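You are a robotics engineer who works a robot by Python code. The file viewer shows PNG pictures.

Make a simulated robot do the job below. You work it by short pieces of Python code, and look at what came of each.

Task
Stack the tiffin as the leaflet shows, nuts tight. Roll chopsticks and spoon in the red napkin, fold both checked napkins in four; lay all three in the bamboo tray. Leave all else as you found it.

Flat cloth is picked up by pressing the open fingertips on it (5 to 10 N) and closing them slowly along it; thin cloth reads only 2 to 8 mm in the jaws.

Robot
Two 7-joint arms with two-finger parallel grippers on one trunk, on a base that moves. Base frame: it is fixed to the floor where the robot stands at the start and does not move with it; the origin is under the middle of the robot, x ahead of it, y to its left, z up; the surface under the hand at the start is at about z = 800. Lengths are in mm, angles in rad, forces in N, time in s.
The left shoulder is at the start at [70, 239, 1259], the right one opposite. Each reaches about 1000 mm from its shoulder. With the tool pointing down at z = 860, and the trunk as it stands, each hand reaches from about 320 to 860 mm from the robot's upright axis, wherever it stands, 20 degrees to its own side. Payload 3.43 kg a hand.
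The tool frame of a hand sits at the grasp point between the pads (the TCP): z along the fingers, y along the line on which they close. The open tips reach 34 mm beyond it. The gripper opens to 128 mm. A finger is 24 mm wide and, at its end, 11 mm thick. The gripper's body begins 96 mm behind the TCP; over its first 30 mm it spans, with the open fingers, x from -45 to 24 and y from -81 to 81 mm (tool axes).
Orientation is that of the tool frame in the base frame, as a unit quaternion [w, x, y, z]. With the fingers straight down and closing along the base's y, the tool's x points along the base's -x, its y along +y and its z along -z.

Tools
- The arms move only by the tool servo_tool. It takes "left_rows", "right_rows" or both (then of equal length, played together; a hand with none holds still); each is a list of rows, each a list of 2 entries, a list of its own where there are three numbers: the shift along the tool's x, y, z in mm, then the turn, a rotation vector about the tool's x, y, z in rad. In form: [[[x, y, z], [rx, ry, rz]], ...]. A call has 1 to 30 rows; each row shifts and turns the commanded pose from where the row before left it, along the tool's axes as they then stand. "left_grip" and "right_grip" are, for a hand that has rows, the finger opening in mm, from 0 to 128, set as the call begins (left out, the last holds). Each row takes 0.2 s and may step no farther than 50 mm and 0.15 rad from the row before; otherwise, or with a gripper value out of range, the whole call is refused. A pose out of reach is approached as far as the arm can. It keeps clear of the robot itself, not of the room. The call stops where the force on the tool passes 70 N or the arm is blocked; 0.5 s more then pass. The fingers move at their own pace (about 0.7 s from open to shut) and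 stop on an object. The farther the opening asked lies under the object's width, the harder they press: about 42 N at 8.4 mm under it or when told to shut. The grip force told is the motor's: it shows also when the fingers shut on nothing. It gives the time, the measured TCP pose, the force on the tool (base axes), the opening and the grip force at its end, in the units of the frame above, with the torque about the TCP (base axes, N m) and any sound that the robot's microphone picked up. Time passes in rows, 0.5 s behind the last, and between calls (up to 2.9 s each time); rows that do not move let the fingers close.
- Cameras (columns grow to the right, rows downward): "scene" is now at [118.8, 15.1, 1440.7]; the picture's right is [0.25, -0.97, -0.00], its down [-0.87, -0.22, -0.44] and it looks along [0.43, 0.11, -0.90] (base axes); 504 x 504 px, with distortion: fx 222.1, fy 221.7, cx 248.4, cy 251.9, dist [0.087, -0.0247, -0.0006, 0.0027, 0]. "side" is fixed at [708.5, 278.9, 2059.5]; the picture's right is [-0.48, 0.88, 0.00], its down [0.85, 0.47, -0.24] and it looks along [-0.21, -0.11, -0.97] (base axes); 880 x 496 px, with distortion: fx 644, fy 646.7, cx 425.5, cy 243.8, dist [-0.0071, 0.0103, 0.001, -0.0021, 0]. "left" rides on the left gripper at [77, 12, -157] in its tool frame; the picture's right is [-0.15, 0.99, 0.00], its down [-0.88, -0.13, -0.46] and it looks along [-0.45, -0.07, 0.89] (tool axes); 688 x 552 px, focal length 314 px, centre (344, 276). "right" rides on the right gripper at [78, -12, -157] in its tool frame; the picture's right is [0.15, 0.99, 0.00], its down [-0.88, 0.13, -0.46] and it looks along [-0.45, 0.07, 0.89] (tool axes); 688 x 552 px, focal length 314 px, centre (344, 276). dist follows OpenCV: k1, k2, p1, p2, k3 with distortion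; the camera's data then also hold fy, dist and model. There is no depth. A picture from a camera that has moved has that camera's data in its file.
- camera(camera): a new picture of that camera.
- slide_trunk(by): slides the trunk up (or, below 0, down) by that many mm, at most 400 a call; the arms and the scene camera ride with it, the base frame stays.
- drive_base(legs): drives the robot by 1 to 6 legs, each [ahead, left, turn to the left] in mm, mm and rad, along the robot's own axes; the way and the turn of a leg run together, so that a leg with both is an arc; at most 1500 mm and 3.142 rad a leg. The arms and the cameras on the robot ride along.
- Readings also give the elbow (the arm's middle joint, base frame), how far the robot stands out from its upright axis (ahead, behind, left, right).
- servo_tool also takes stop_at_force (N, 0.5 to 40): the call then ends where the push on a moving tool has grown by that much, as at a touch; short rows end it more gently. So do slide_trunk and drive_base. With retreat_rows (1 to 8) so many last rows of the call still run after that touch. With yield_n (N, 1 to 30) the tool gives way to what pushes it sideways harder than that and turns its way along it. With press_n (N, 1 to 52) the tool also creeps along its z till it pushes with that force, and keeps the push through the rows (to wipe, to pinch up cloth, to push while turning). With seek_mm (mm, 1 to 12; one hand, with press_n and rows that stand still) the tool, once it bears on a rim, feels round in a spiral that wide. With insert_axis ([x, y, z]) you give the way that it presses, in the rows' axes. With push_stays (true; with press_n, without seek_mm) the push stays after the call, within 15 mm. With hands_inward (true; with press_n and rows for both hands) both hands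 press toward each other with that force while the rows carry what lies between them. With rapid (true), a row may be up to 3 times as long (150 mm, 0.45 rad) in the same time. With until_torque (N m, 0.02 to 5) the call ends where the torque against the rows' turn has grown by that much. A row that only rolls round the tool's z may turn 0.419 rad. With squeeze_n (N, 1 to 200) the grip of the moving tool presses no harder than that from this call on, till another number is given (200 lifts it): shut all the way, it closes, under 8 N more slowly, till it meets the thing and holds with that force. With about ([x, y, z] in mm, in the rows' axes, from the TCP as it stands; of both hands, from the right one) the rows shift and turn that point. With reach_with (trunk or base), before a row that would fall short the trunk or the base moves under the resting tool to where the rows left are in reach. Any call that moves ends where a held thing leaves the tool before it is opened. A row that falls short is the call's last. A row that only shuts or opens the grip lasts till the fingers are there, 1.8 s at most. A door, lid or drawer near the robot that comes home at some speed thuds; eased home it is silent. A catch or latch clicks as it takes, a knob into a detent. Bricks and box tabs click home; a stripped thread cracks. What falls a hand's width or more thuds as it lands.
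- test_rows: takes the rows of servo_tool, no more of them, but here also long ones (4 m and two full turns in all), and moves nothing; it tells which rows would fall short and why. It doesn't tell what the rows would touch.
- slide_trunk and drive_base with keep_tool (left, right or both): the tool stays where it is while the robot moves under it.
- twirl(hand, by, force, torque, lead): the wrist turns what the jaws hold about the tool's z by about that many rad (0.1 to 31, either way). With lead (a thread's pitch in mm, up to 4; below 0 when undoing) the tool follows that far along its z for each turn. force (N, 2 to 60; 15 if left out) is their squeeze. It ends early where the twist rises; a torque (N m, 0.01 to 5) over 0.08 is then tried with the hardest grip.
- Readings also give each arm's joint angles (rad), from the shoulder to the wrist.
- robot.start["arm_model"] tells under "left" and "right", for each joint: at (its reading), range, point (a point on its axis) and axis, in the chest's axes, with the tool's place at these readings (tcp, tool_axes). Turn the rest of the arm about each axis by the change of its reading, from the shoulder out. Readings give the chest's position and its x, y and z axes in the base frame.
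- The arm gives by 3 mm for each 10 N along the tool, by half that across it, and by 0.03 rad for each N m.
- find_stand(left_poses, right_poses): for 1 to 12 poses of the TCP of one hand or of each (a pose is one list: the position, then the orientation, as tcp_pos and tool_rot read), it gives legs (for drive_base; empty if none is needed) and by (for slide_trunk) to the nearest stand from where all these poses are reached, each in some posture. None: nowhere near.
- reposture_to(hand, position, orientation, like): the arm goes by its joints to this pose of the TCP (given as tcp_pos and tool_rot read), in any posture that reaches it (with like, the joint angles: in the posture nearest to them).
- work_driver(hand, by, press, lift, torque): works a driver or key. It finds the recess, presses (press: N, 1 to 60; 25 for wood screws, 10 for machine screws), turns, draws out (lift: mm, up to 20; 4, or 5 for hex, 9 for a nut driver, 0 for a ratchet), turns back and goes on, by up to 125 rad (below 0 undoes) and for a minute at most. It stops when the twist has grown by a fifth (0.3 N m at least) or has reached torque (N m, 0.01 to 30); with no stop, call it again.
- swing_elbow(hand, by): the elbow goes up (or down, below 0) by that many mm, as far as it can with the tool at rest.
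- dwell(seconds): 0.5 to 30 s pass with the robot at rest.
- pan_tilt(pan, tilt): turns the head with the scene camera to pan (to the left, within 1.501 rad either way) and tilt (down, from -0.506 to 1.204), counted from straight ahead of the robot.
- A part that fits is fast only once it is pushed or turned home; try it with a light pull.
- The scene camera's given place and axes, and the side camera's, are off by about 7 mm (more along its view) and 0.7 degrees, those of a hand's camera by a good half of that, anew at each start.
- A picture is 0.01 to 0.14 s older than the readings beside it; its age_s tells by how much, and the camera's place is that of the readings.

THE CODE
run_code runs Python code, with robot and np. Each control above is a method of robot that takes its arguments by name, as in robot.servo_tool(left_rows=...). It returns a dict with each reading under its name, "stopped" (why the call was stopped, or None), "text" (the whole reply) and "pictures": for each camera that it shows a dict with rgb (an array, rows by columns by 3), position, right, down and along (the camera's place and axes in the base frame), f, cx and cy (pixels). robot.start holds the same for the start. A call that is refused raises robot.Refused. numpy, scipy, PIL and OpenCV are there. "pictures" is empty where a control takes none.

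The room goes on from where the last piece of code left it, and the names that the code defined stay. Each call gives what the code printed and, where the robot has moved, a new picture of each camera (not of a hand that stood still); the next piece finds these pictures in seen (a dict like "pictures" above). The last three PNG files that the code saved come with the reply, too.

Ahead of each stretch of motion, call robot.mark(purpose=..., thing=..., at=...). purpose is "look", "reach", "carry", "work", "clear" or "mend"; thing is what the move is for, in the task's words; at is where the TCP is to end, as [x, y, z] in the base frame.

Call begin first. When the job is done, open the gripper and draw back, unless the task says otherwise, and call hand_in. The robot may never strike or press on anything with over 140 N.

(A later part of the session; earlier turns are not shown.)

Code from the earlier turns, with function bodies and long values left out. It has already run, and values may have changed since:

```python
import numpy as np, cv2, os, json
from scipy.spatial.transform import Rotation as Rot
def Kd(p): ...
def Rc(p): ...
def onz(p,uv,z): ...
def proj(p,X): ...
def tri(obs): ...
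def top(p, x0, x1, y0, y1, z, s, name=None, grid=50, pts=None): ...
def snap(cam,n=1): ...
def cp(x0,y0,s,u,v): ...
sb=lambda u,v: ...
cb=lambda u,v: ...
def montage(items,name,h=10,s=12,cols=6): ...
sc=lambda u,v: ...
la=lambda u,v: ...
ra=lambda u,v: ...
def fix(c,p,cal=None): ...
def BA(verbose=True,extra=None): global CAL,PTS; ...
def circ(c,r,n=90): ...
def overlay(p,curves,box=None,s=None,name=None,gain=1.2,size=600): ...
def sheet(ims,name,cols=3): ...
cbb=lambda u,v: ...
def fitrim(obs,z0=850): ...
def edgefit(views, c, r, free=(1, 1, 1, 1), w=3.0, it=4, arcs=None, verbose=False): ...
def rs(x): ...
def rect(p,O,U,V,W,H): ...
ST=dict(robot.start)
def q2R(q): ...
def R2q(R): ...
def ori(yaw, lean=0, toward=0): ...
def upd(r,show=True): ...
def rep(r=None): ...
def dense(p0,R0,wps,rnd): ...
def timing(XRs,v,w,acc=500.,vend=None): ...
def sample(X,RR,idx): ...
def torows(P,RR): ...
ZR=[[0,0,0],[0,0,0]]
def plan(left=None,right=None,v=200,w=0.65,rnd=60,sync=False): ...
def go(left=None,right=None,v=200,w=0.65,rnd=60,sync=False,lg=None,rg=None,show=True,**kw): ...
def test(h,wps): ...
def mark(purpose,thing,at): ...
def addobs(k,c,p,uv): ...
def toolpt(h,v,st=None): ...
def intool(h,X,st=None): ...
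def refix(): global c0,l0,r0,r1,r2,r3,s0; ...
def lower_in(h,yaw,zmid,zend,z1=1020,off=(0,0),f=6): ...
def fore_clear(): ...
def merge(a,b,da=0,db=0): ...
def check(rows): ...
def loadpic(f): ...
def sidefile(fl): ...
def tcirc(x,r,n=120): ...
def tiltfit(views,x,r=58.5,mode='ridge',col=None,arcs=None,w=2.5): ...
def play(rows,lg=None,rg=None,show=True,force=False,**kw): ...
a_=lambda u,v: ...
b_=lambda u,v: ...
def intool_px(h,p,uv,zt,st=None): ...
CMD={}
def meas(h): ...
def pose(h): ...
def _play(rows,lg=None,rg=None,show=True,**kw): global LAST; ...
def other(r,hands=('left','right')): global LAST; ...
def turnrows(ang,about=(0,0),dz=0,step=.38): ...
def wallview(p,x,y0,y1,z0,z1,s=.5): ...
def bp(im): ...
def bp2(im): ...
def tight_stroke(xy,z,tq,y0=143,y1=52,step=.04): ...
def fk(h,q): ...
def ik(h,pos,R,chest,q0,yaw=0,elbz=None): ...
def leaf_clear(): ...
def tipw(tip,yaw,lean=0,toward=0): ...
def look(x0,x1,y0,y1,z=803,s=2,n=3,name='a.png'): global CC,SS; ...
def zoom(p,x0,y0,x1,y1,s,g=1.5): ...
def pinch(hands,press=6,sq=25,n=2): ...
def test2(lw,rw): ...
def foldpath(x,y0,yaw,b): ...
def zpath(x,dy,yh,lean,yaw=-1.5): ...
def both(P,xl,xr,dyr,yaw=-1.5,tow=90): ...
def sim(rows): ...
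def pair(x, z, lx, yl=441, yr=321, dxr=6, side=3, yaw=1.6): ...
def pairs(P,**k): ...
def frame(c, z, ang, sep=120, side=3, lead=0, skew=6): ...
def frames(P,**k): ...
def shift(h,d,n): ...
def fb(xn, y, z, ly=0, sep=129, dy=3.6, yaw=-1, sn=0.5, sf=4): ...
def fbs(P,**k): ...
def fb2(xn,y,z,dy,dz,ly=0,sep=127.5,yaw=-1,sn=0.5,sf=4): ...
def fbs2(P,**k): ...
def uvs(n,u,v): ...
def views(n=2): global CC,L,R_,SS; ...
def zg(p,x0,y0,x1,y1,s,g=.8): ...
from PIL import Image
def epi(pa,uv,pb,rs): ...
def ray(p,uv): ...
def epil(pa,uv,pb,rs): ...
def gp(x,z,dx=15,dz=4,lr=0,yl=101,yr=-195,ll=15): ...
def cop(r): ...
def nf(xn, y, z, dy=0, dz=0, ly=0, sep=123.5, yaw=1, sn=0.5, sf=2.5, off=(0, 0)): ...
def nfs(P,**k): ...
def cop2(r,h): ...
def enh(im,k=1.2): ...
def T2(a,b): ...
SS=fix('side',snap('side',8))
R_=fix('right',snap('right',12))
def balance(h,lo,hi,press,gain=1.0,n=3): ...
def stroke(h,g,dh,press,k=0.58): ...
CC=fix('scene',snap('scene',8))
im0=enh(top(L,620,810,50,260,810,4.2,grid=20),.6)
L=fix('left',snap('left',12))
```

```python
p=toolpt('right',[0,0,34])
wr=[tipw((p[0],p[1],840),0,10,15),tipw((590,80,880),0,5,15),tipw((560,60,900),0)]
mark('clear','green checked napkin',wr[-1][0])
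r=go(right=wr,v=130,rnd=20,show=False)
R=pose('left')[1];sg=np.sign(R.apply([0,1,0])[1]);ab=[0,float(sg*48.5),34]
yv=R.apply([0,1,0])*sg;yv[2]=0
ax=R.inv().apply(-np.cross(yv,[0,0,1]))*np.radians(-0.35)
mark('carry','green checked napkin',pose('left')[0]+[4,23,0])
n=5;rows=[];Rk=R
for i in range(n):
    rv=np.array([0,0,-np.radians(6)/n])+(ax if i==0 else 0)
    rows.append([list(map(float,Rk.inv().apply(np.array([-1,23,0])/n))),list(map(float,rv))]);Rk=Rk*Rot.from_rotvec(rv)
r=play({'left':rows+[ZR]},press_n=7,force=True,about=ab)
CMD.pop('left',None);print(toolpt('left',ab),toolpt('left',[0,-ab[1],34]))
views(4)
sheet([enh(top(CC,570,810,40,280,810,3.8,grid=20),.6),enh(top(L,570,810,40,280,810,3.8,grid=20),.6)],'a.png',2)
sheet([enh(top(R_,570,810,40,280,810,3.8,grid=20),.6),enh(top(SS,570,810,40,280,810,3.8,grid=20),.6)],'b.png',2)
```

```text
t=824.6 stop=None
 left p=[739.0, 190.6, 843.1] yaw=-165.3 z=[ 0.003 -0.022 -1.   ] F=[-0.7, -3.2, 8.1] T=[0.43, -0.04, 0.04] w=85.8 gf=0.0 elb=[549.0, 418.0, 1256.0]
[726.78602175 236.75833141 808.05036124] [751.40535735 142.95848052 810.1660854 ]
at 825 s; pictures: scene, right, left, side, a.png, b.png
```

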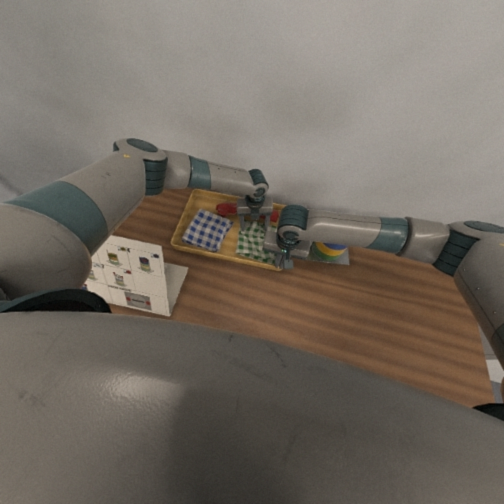

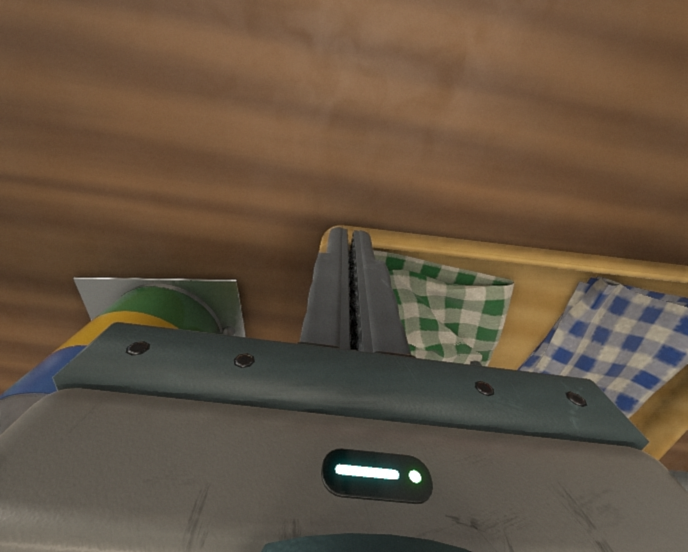

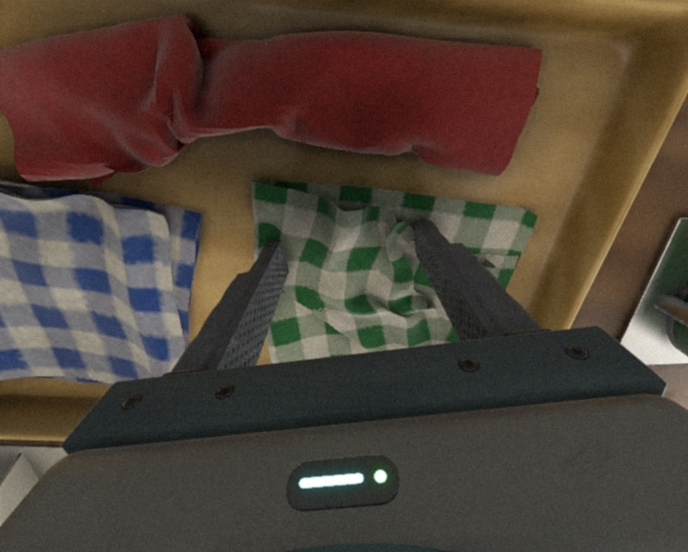

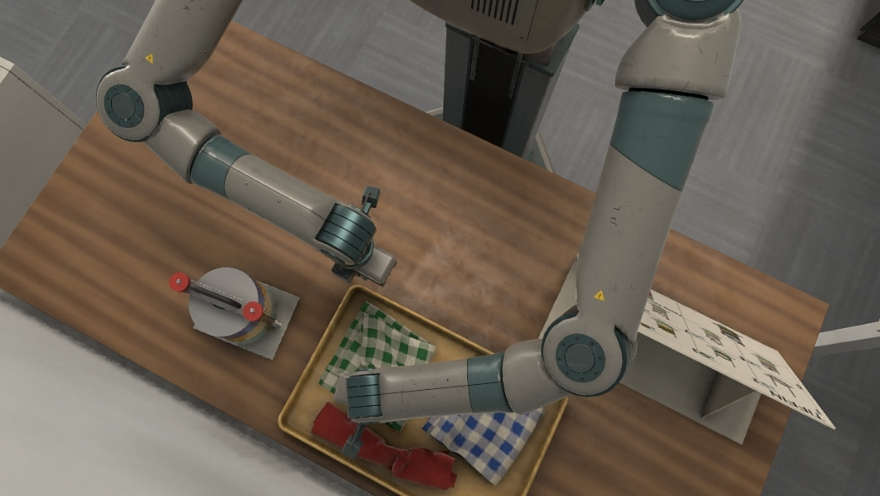

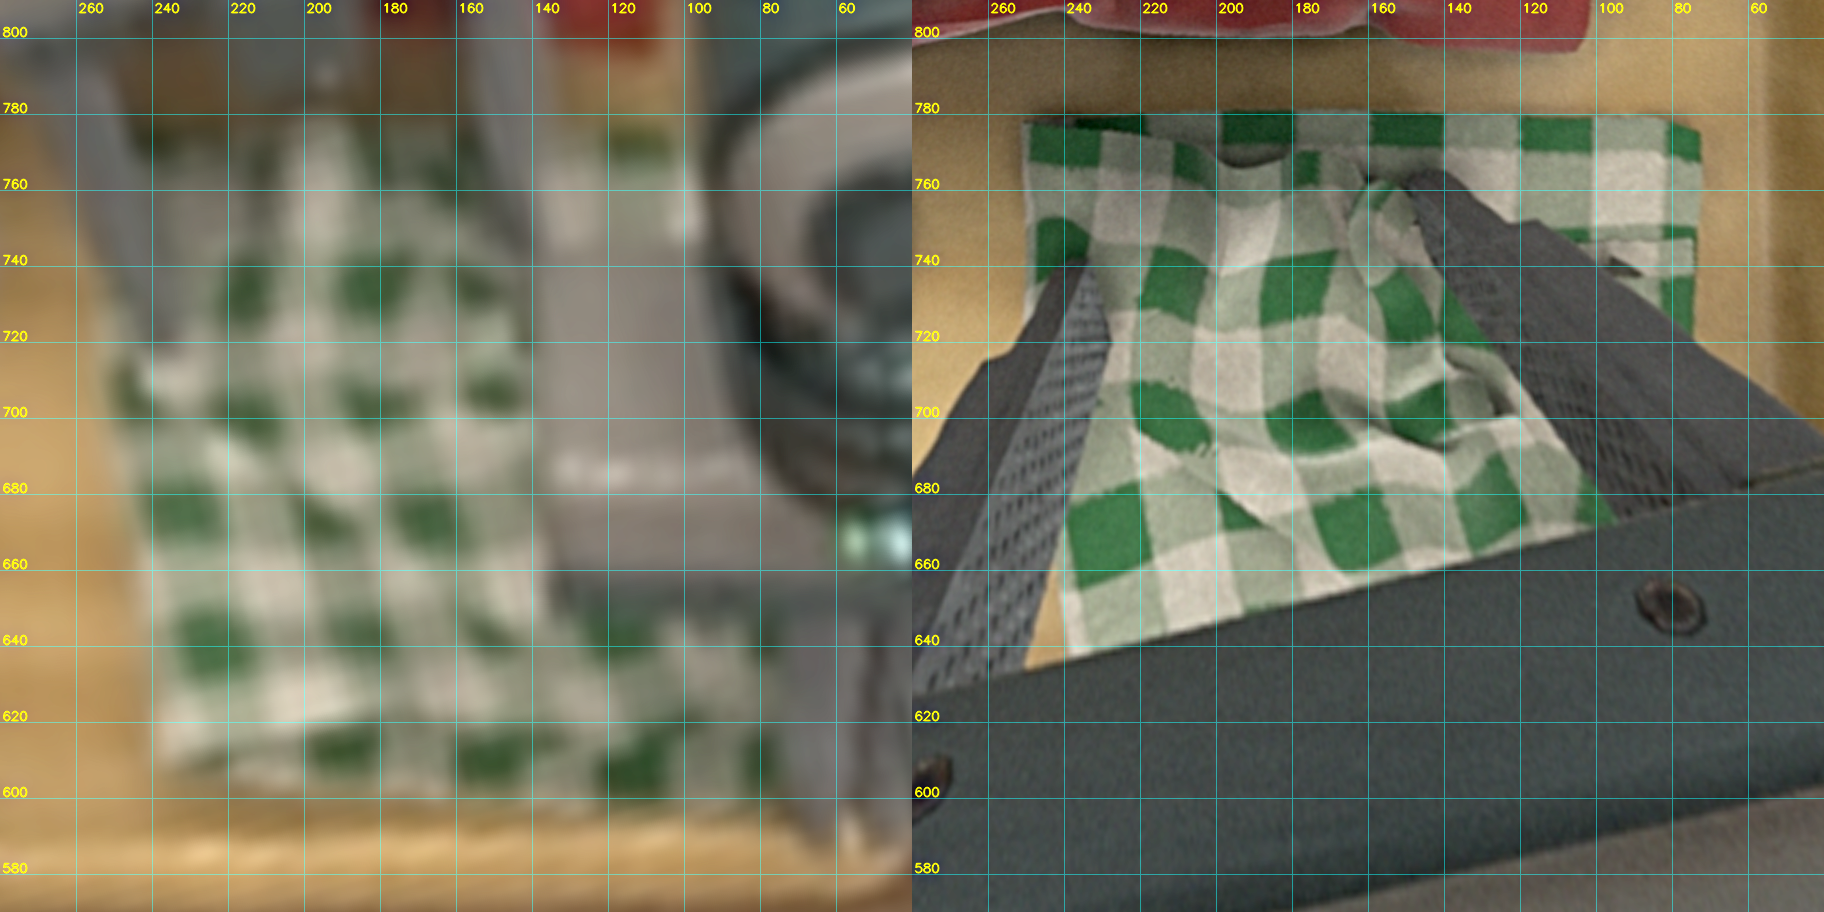

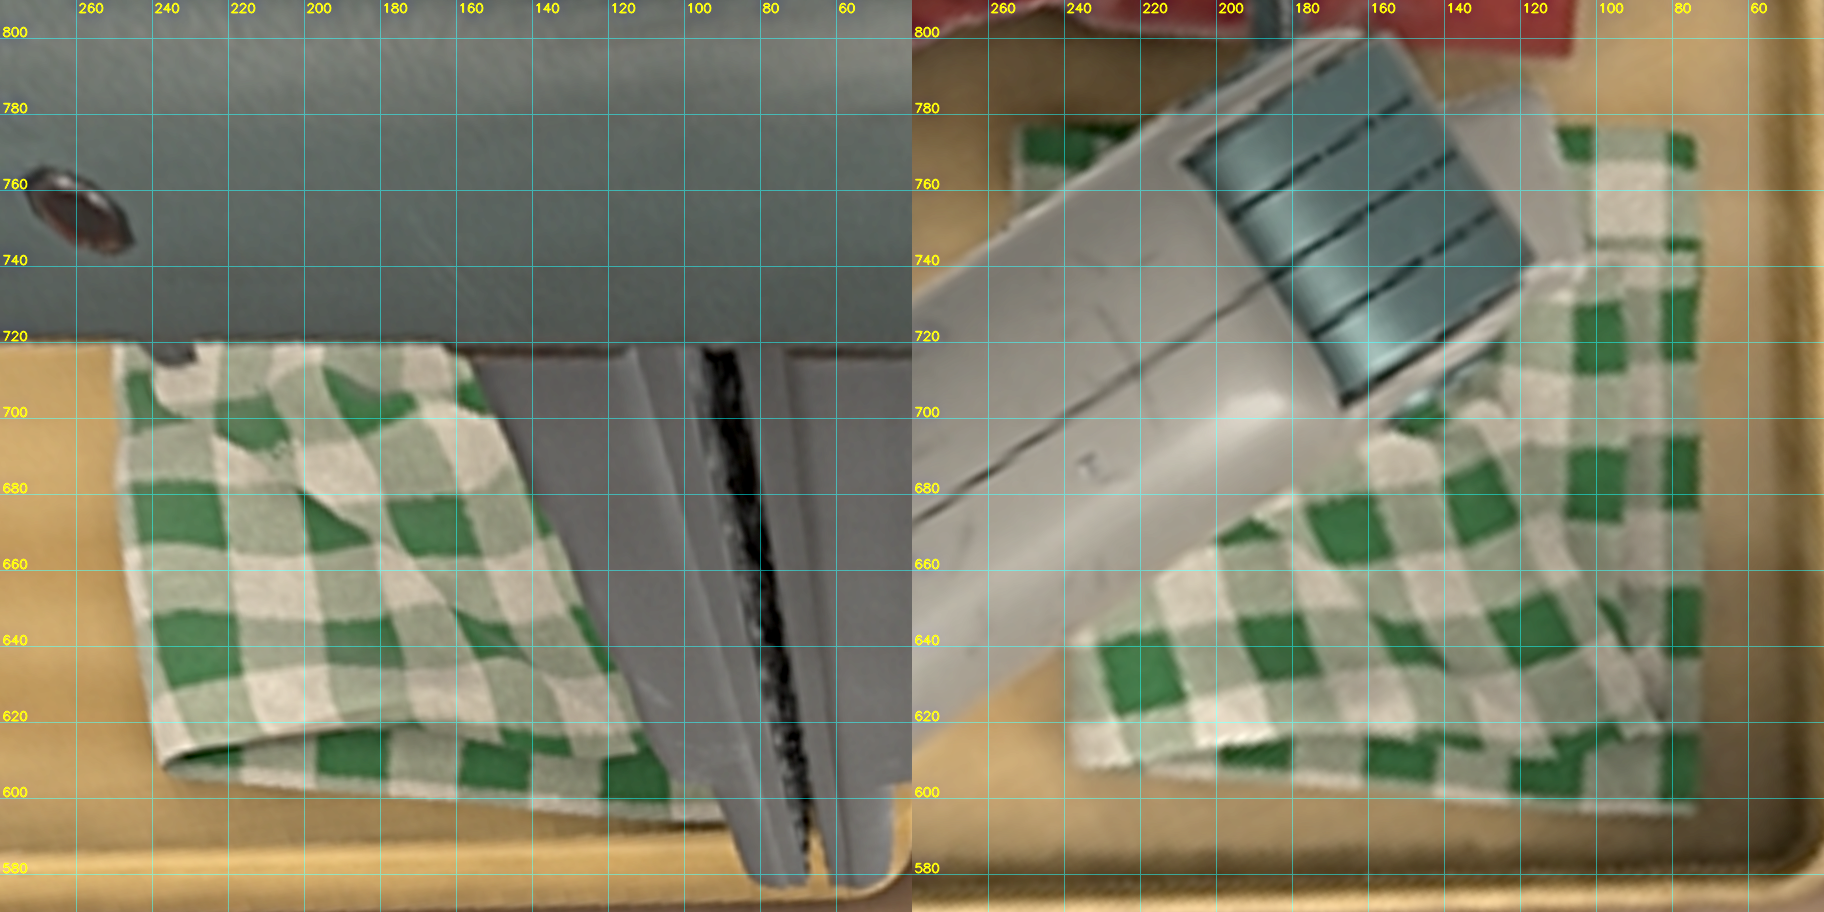

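```python
Lprev=L
p=toolpt('left',[0,0,34])
wl=[tipw((p[0],p[1],838),-166),tipw((742,160,840),-174)]
wr=[tipw((620,135,860),0,6,0),tipw((636,150,836),0,6,0)]
mark('reach','green checked napkin',wl[-1][0])
r=go(left=wl[:1],v=80,show=False)
r=go(left=wl[1:],right=wr,v=120,rnd=20,lg=32)
views(5)
sheet([enh(top(L,620,810,60,270,812,4.2,grid=20),.6),zg(L,290,150,420,310,6,.7)],'a.png',2)
```

```text
t=827.7 stop=None
 left p=[741.3, 161.7, 872.3] yaw=-173.8 z=[-0.002 -0.004 -1.   ] F=[-0.3, 0.0, -0.7] T=[-0.03, -0.04, 0.02] w=32.0 gf=0.1 elb=[561.0, 402.0, 1271.0]
 right p=[632.1, 149.3, 868.1] yaw=-0.4 z=[ 0.1   -0.004 -0.995] F=[-0.1, -0.3, 0.4] T=[0.05, -0.02, 0.0] w=2.8 gf=0.0 elb=[536.0, -167.0, 1202.0]
at 828 s; pictures: scene, right, left, side, a.png
```

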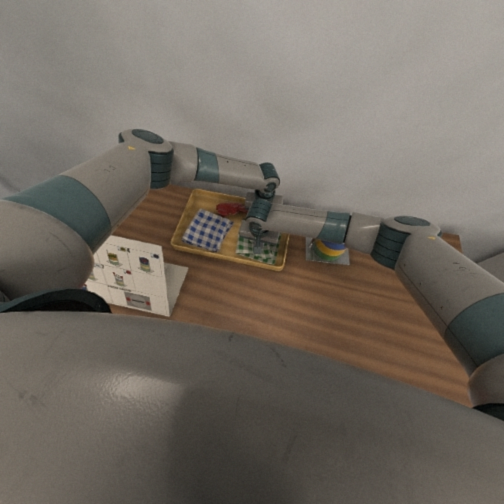

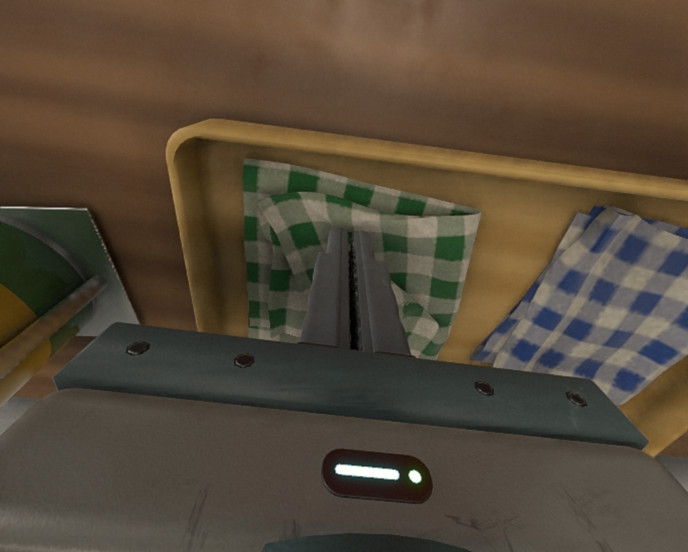

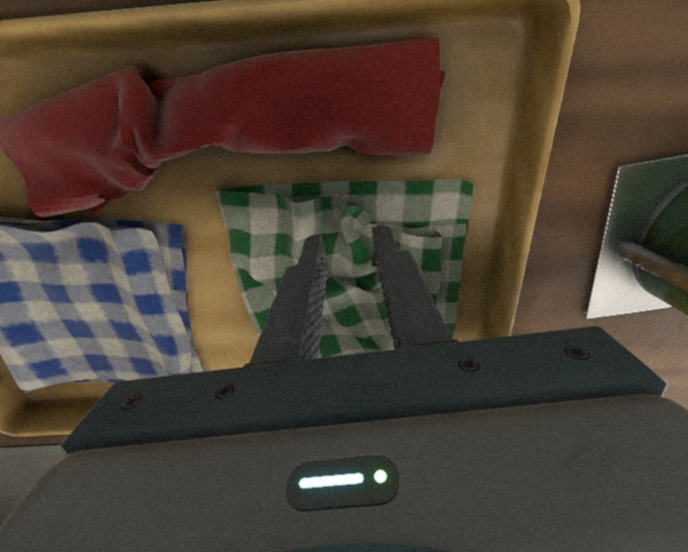

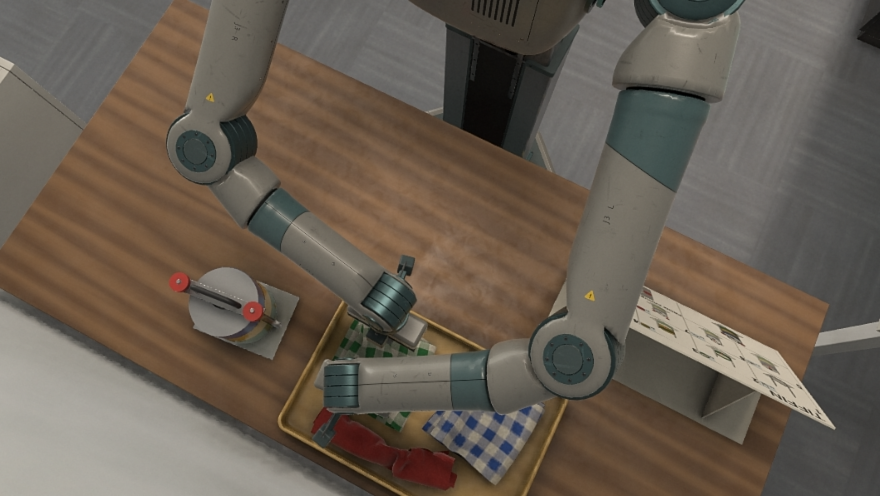

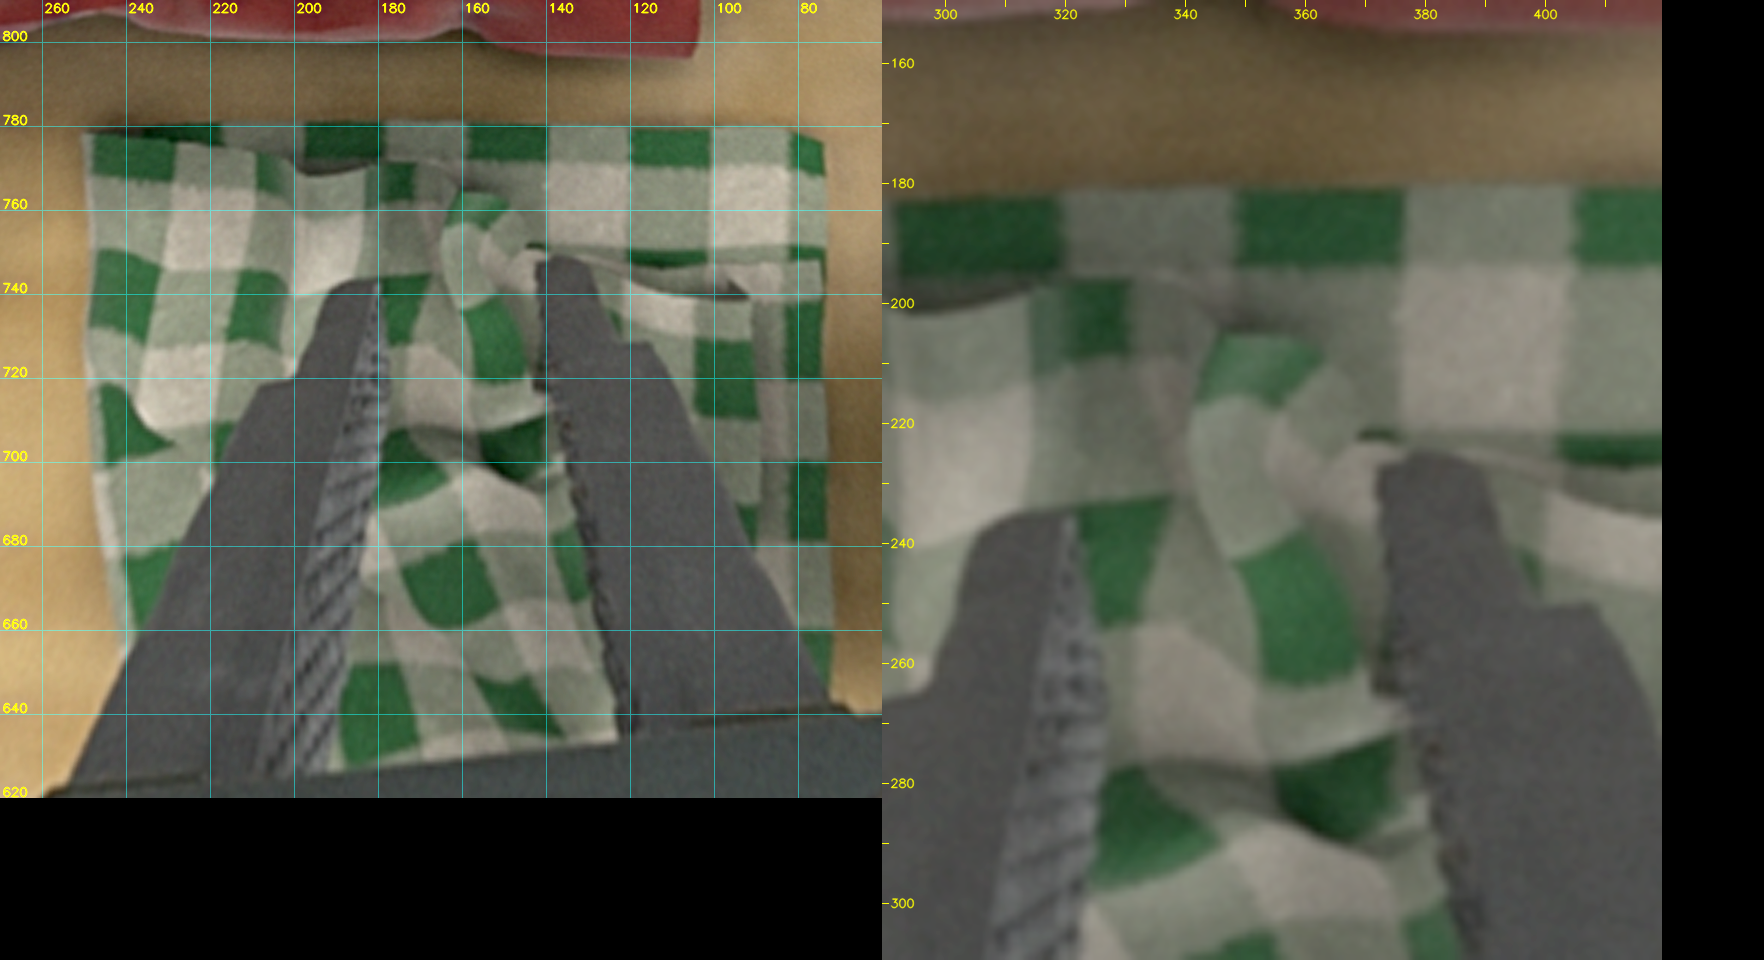

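```python
wl=[tipw((742,159,812.6),-174)]
wr=[tipw((636,150,813),0,6,0)]
mark('reach','green checked napkin',wl[-1][0])
r=go(left=wl,right=wr,v=50,show=False)
r=play({'right':[ZR]*3},press_n=5,force=True,show=False);CMD.pop('right',None)
print(toolpt('left',[0,0,34]),toolpt('right',[0,0,34]),ST['right_ft_force'])
r=play({'left':[ZR]},lg=0,squeeze_n=7,force=True)
r=play({'left':[ZR]},lg=0,squeeze_n=20,force=True)
views(4)
sheet([enh(top(L,620,810,60,270,812,4.2,grid=20),.6),zg(L,290,150,420,310,6,.7)],'a.png',2)
```

```text
[741.335799   159.92846174 811.70013588] [636.23003626 150.2356495  809.68381005] [0.0, -0.8, 6.4]
t=832.2 stop=None
 left p=[741.3, 159.7, 845.5] yaw=-173.8 z=[-0.002 -0.004 -1.   ] F=[-0.2, 0.4, 0.0] T=[-0.04, -0.03, 0.02] w=2.0 gf=25.7 elb=[555.0, 389.0, 1254.0]
t=832.8 stop=None
 left p=[741.2, 159.8, 845.5] yaw=-173.8 z=[-0.002 -0.004 -1.   ] F=[-0.3, 0.4, 0.0] T=[-0.04, -0.05, 0.02] w=2.2 gf=21.3 elb=[555.0, 389.0, 1254.0]
at 833 s; pictures: scene, right, left, side, a.png
```

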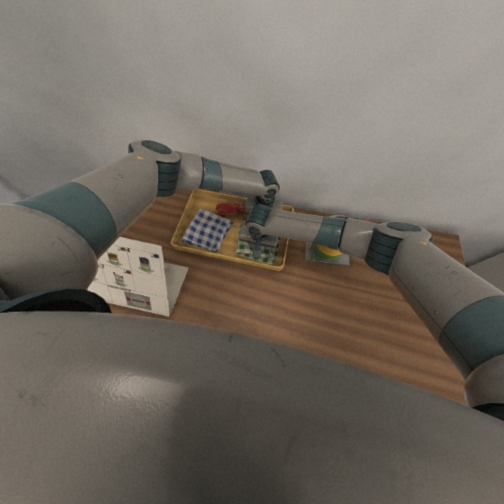

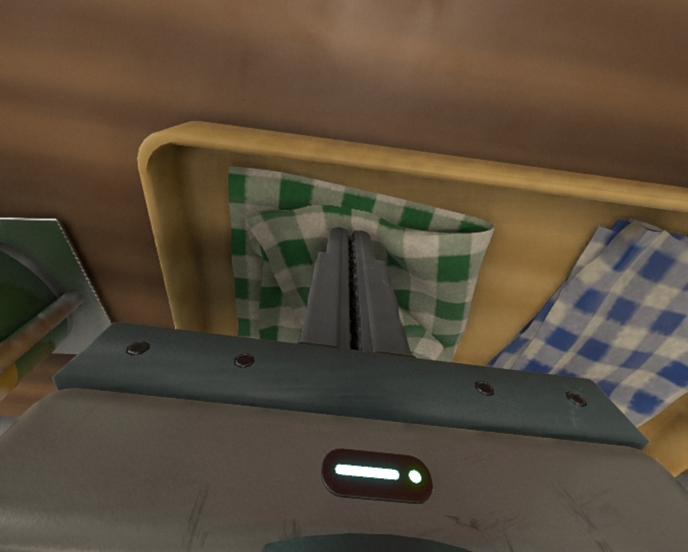

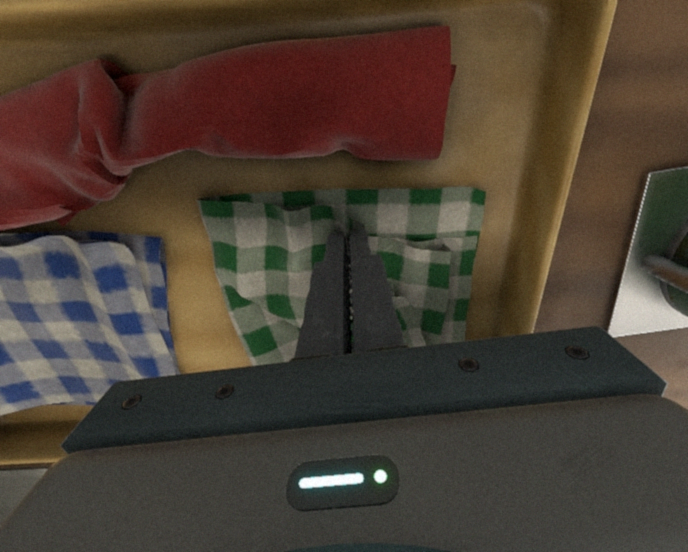

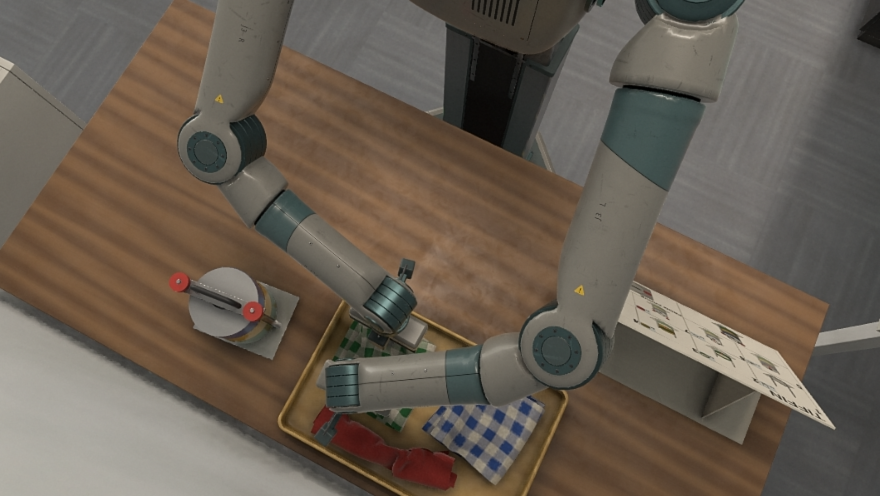

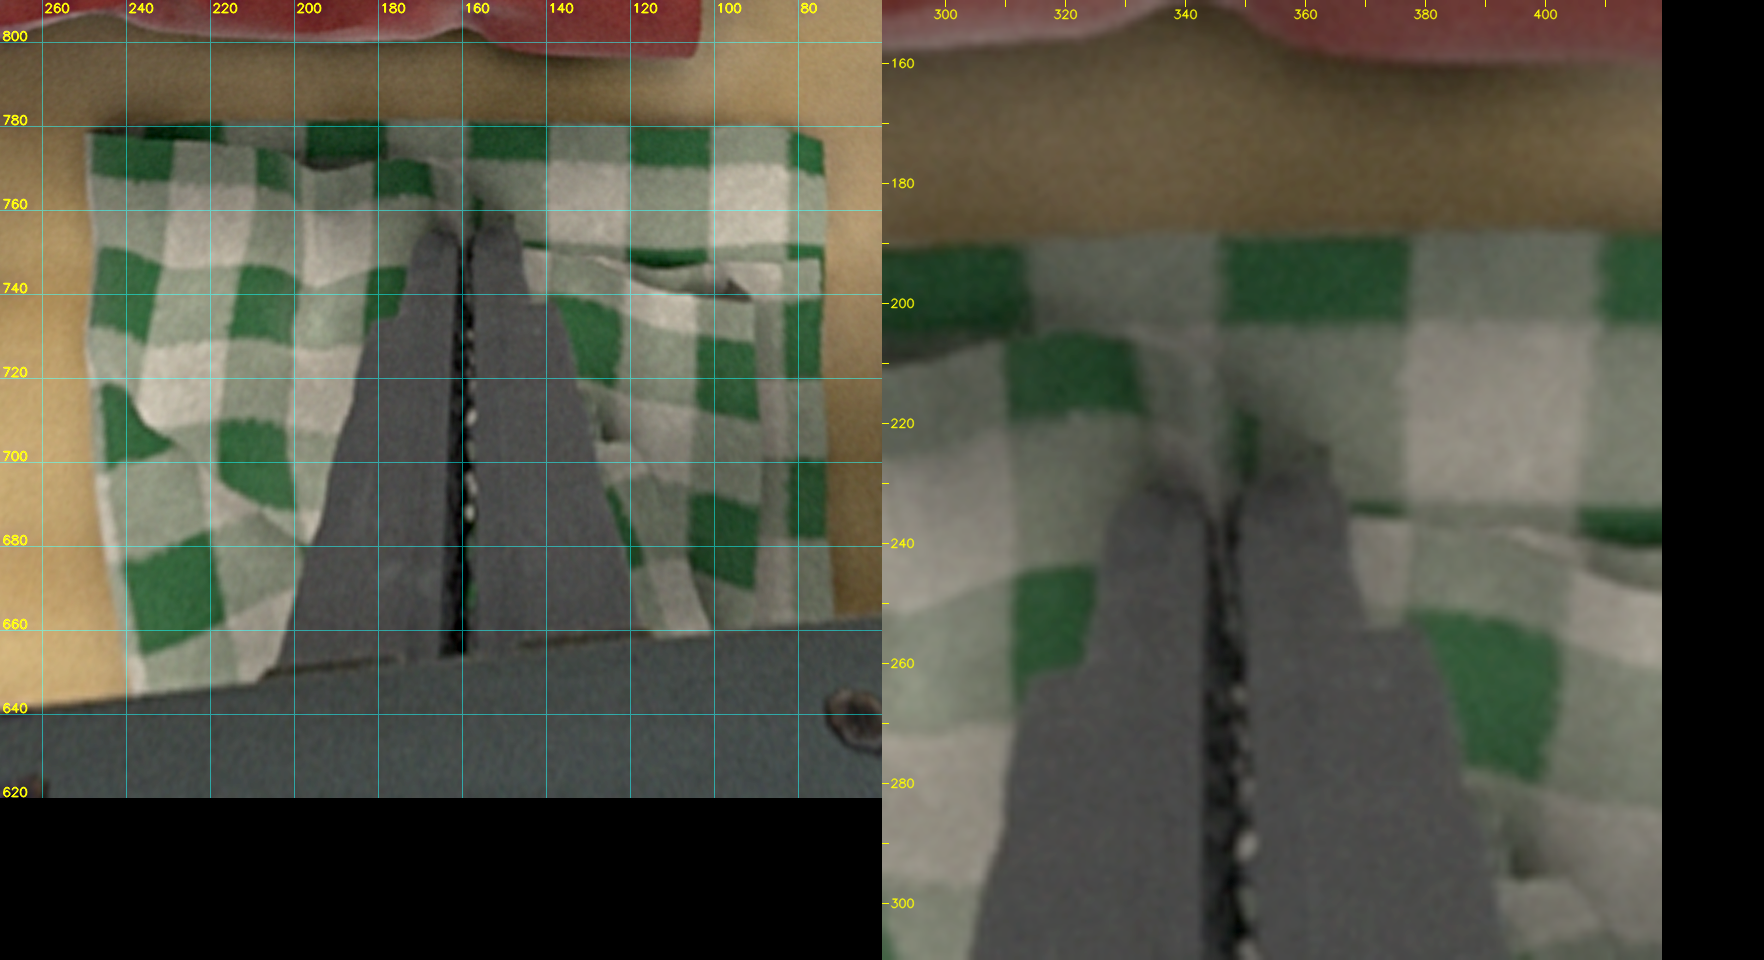

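```python
wl=[tipw((742,158,828),-174),tipw((753,96,830),-177,10,-90)]
mark('carry','green checked napkin',wl[-1][0])
r=go(left=wl,v=50,rnd=8,stop_at_force=4)
print(toolpt('left',[0,0,34]),ST['right_ft_force'])
views(4)
sheet([enh(top(L,600,810,50,270,812,4.2,grid=20),.6),zg(L,230,150,450,330,4.3,.7)],'a.png',2)
```

```text
t=836.1 stop=None
 left p=[752.4, 101.4, 863.4] yaw=-177.0 z=[ 0.002 -0.169 -0.986] F=[-0.1, 0.2, -0.3] T=[-0.02, -0.01, 0.03] w=2.2 gf=21.0 elb=[556.0, 375.0, 1252.0]
[752.48255877  95.64087975 829.8914083 ] [-0.1, -0.3, 6.7]
at 836 s; pictures: scene, left, side, a.png
```

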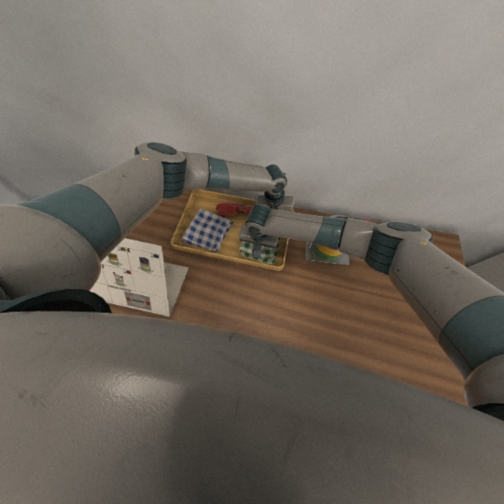

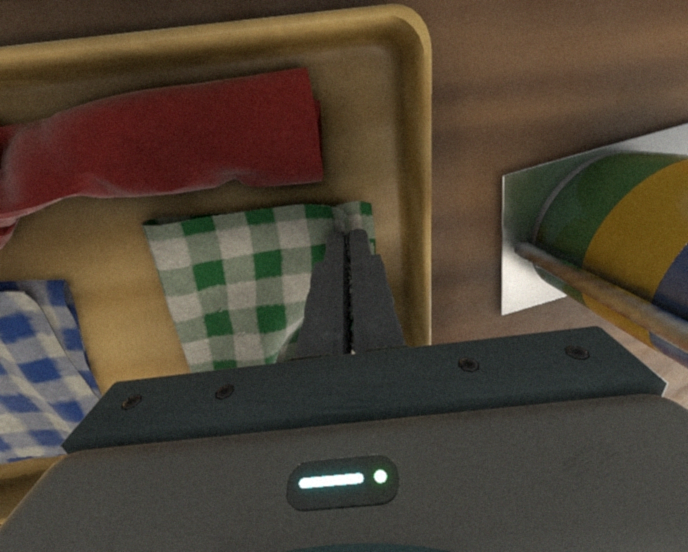

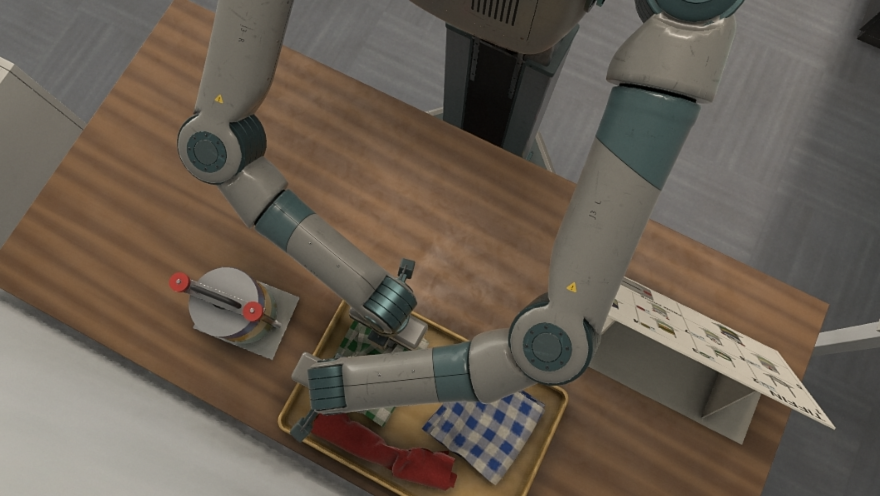

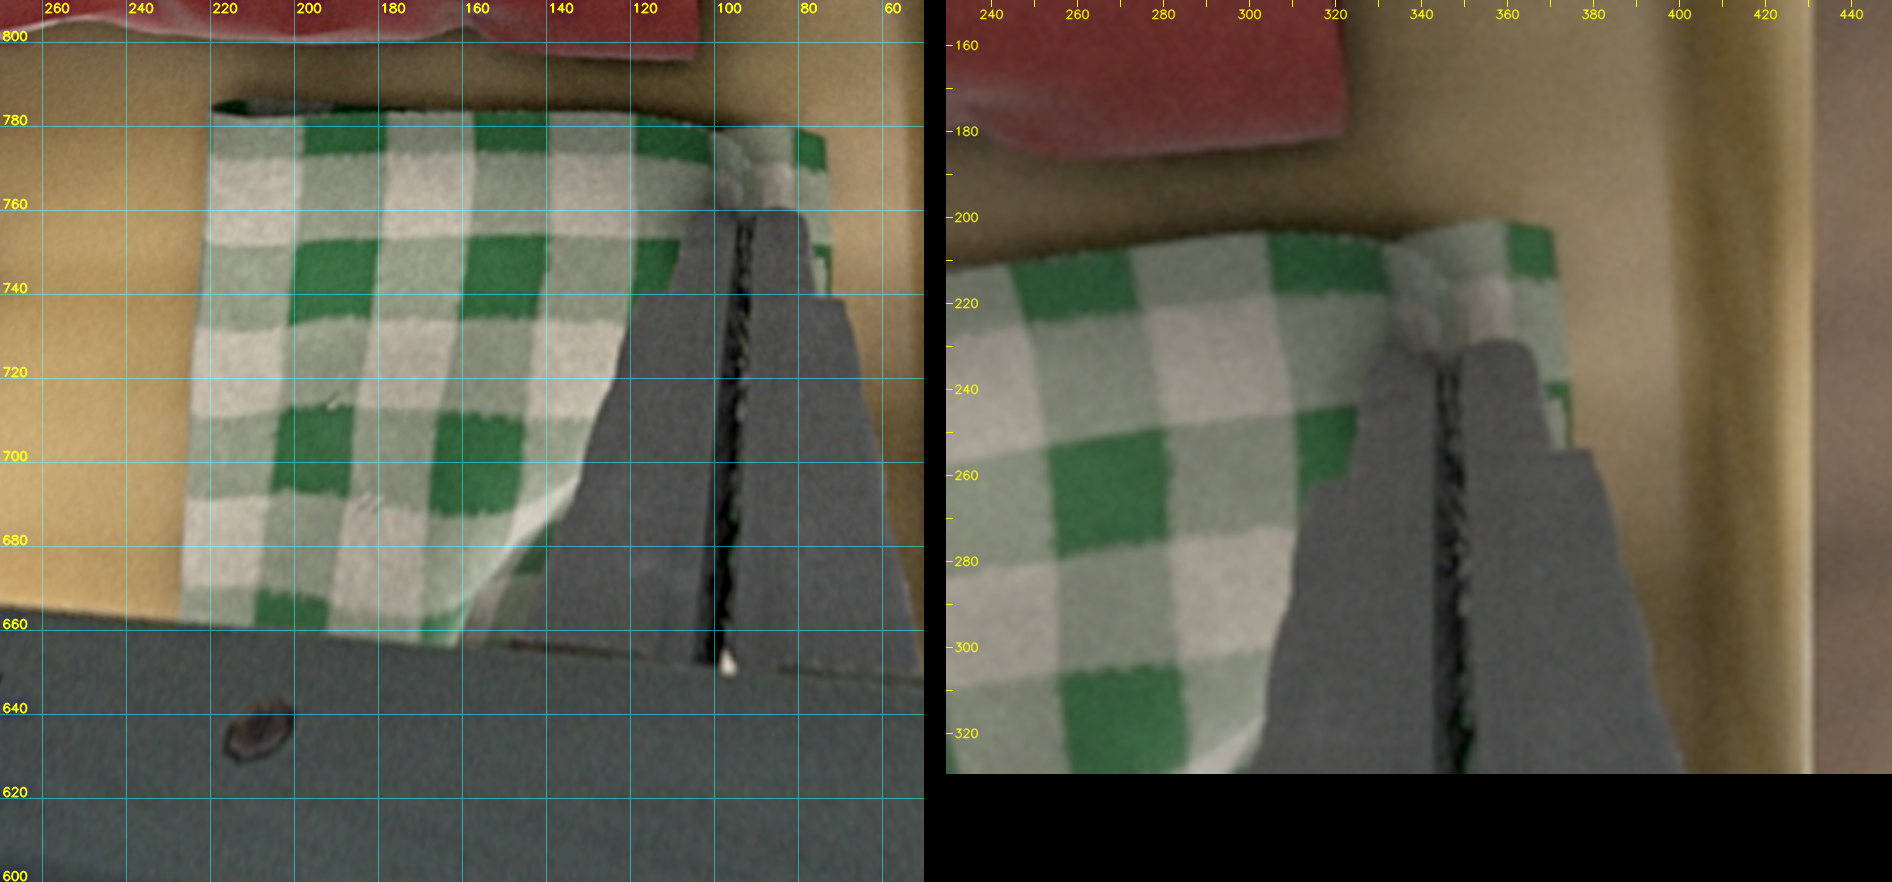

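```python
wl=[tipw((752.5,95,824),-177,10,-90),tipw((752.5,101,817),-177,10,-90),tipw((752.5,106,814),-177,8,-90)]
mark('carry','green checked napkin',wl[-1][0])
r=go(left=wl,v=30,rnd=4,show=False)
views(3);im0=zg(L,280,170,420,310,5,.7)
mark('clear','green checked napkin',tipw((752,106,850),-177)[0])
r=play({'left':shift('left',[0,0,1.5],1)+[ZR]},lg=14,squeeze_n=200,force=True,show=False)
r=go(left=[tipw((752.5,107,852),-177,4,-90)],v=70,lg=40)
views(4)
sheet([enh(top(L,600,810,50,270,812,4.2,grid=20),.6),im0],'a.png',2)
Image.fromarray(zg(L,230,140,450,330,5,.7)).save('b.png')
```

```text
t=839.7 stop=None
 left p=[752.4, 109.3, 885.9] yaw=-176.9 z=[ 0.004 -0.066 -0.998] F=[-0.1, -0.3, -1.0] T=[0.04, -0.03, 0.01] w=40.2 gf=0.1 elb=[567.0, 369.0, 1273.0]
at 840 s; pictures: scene, left, side, a.png, b.png
```

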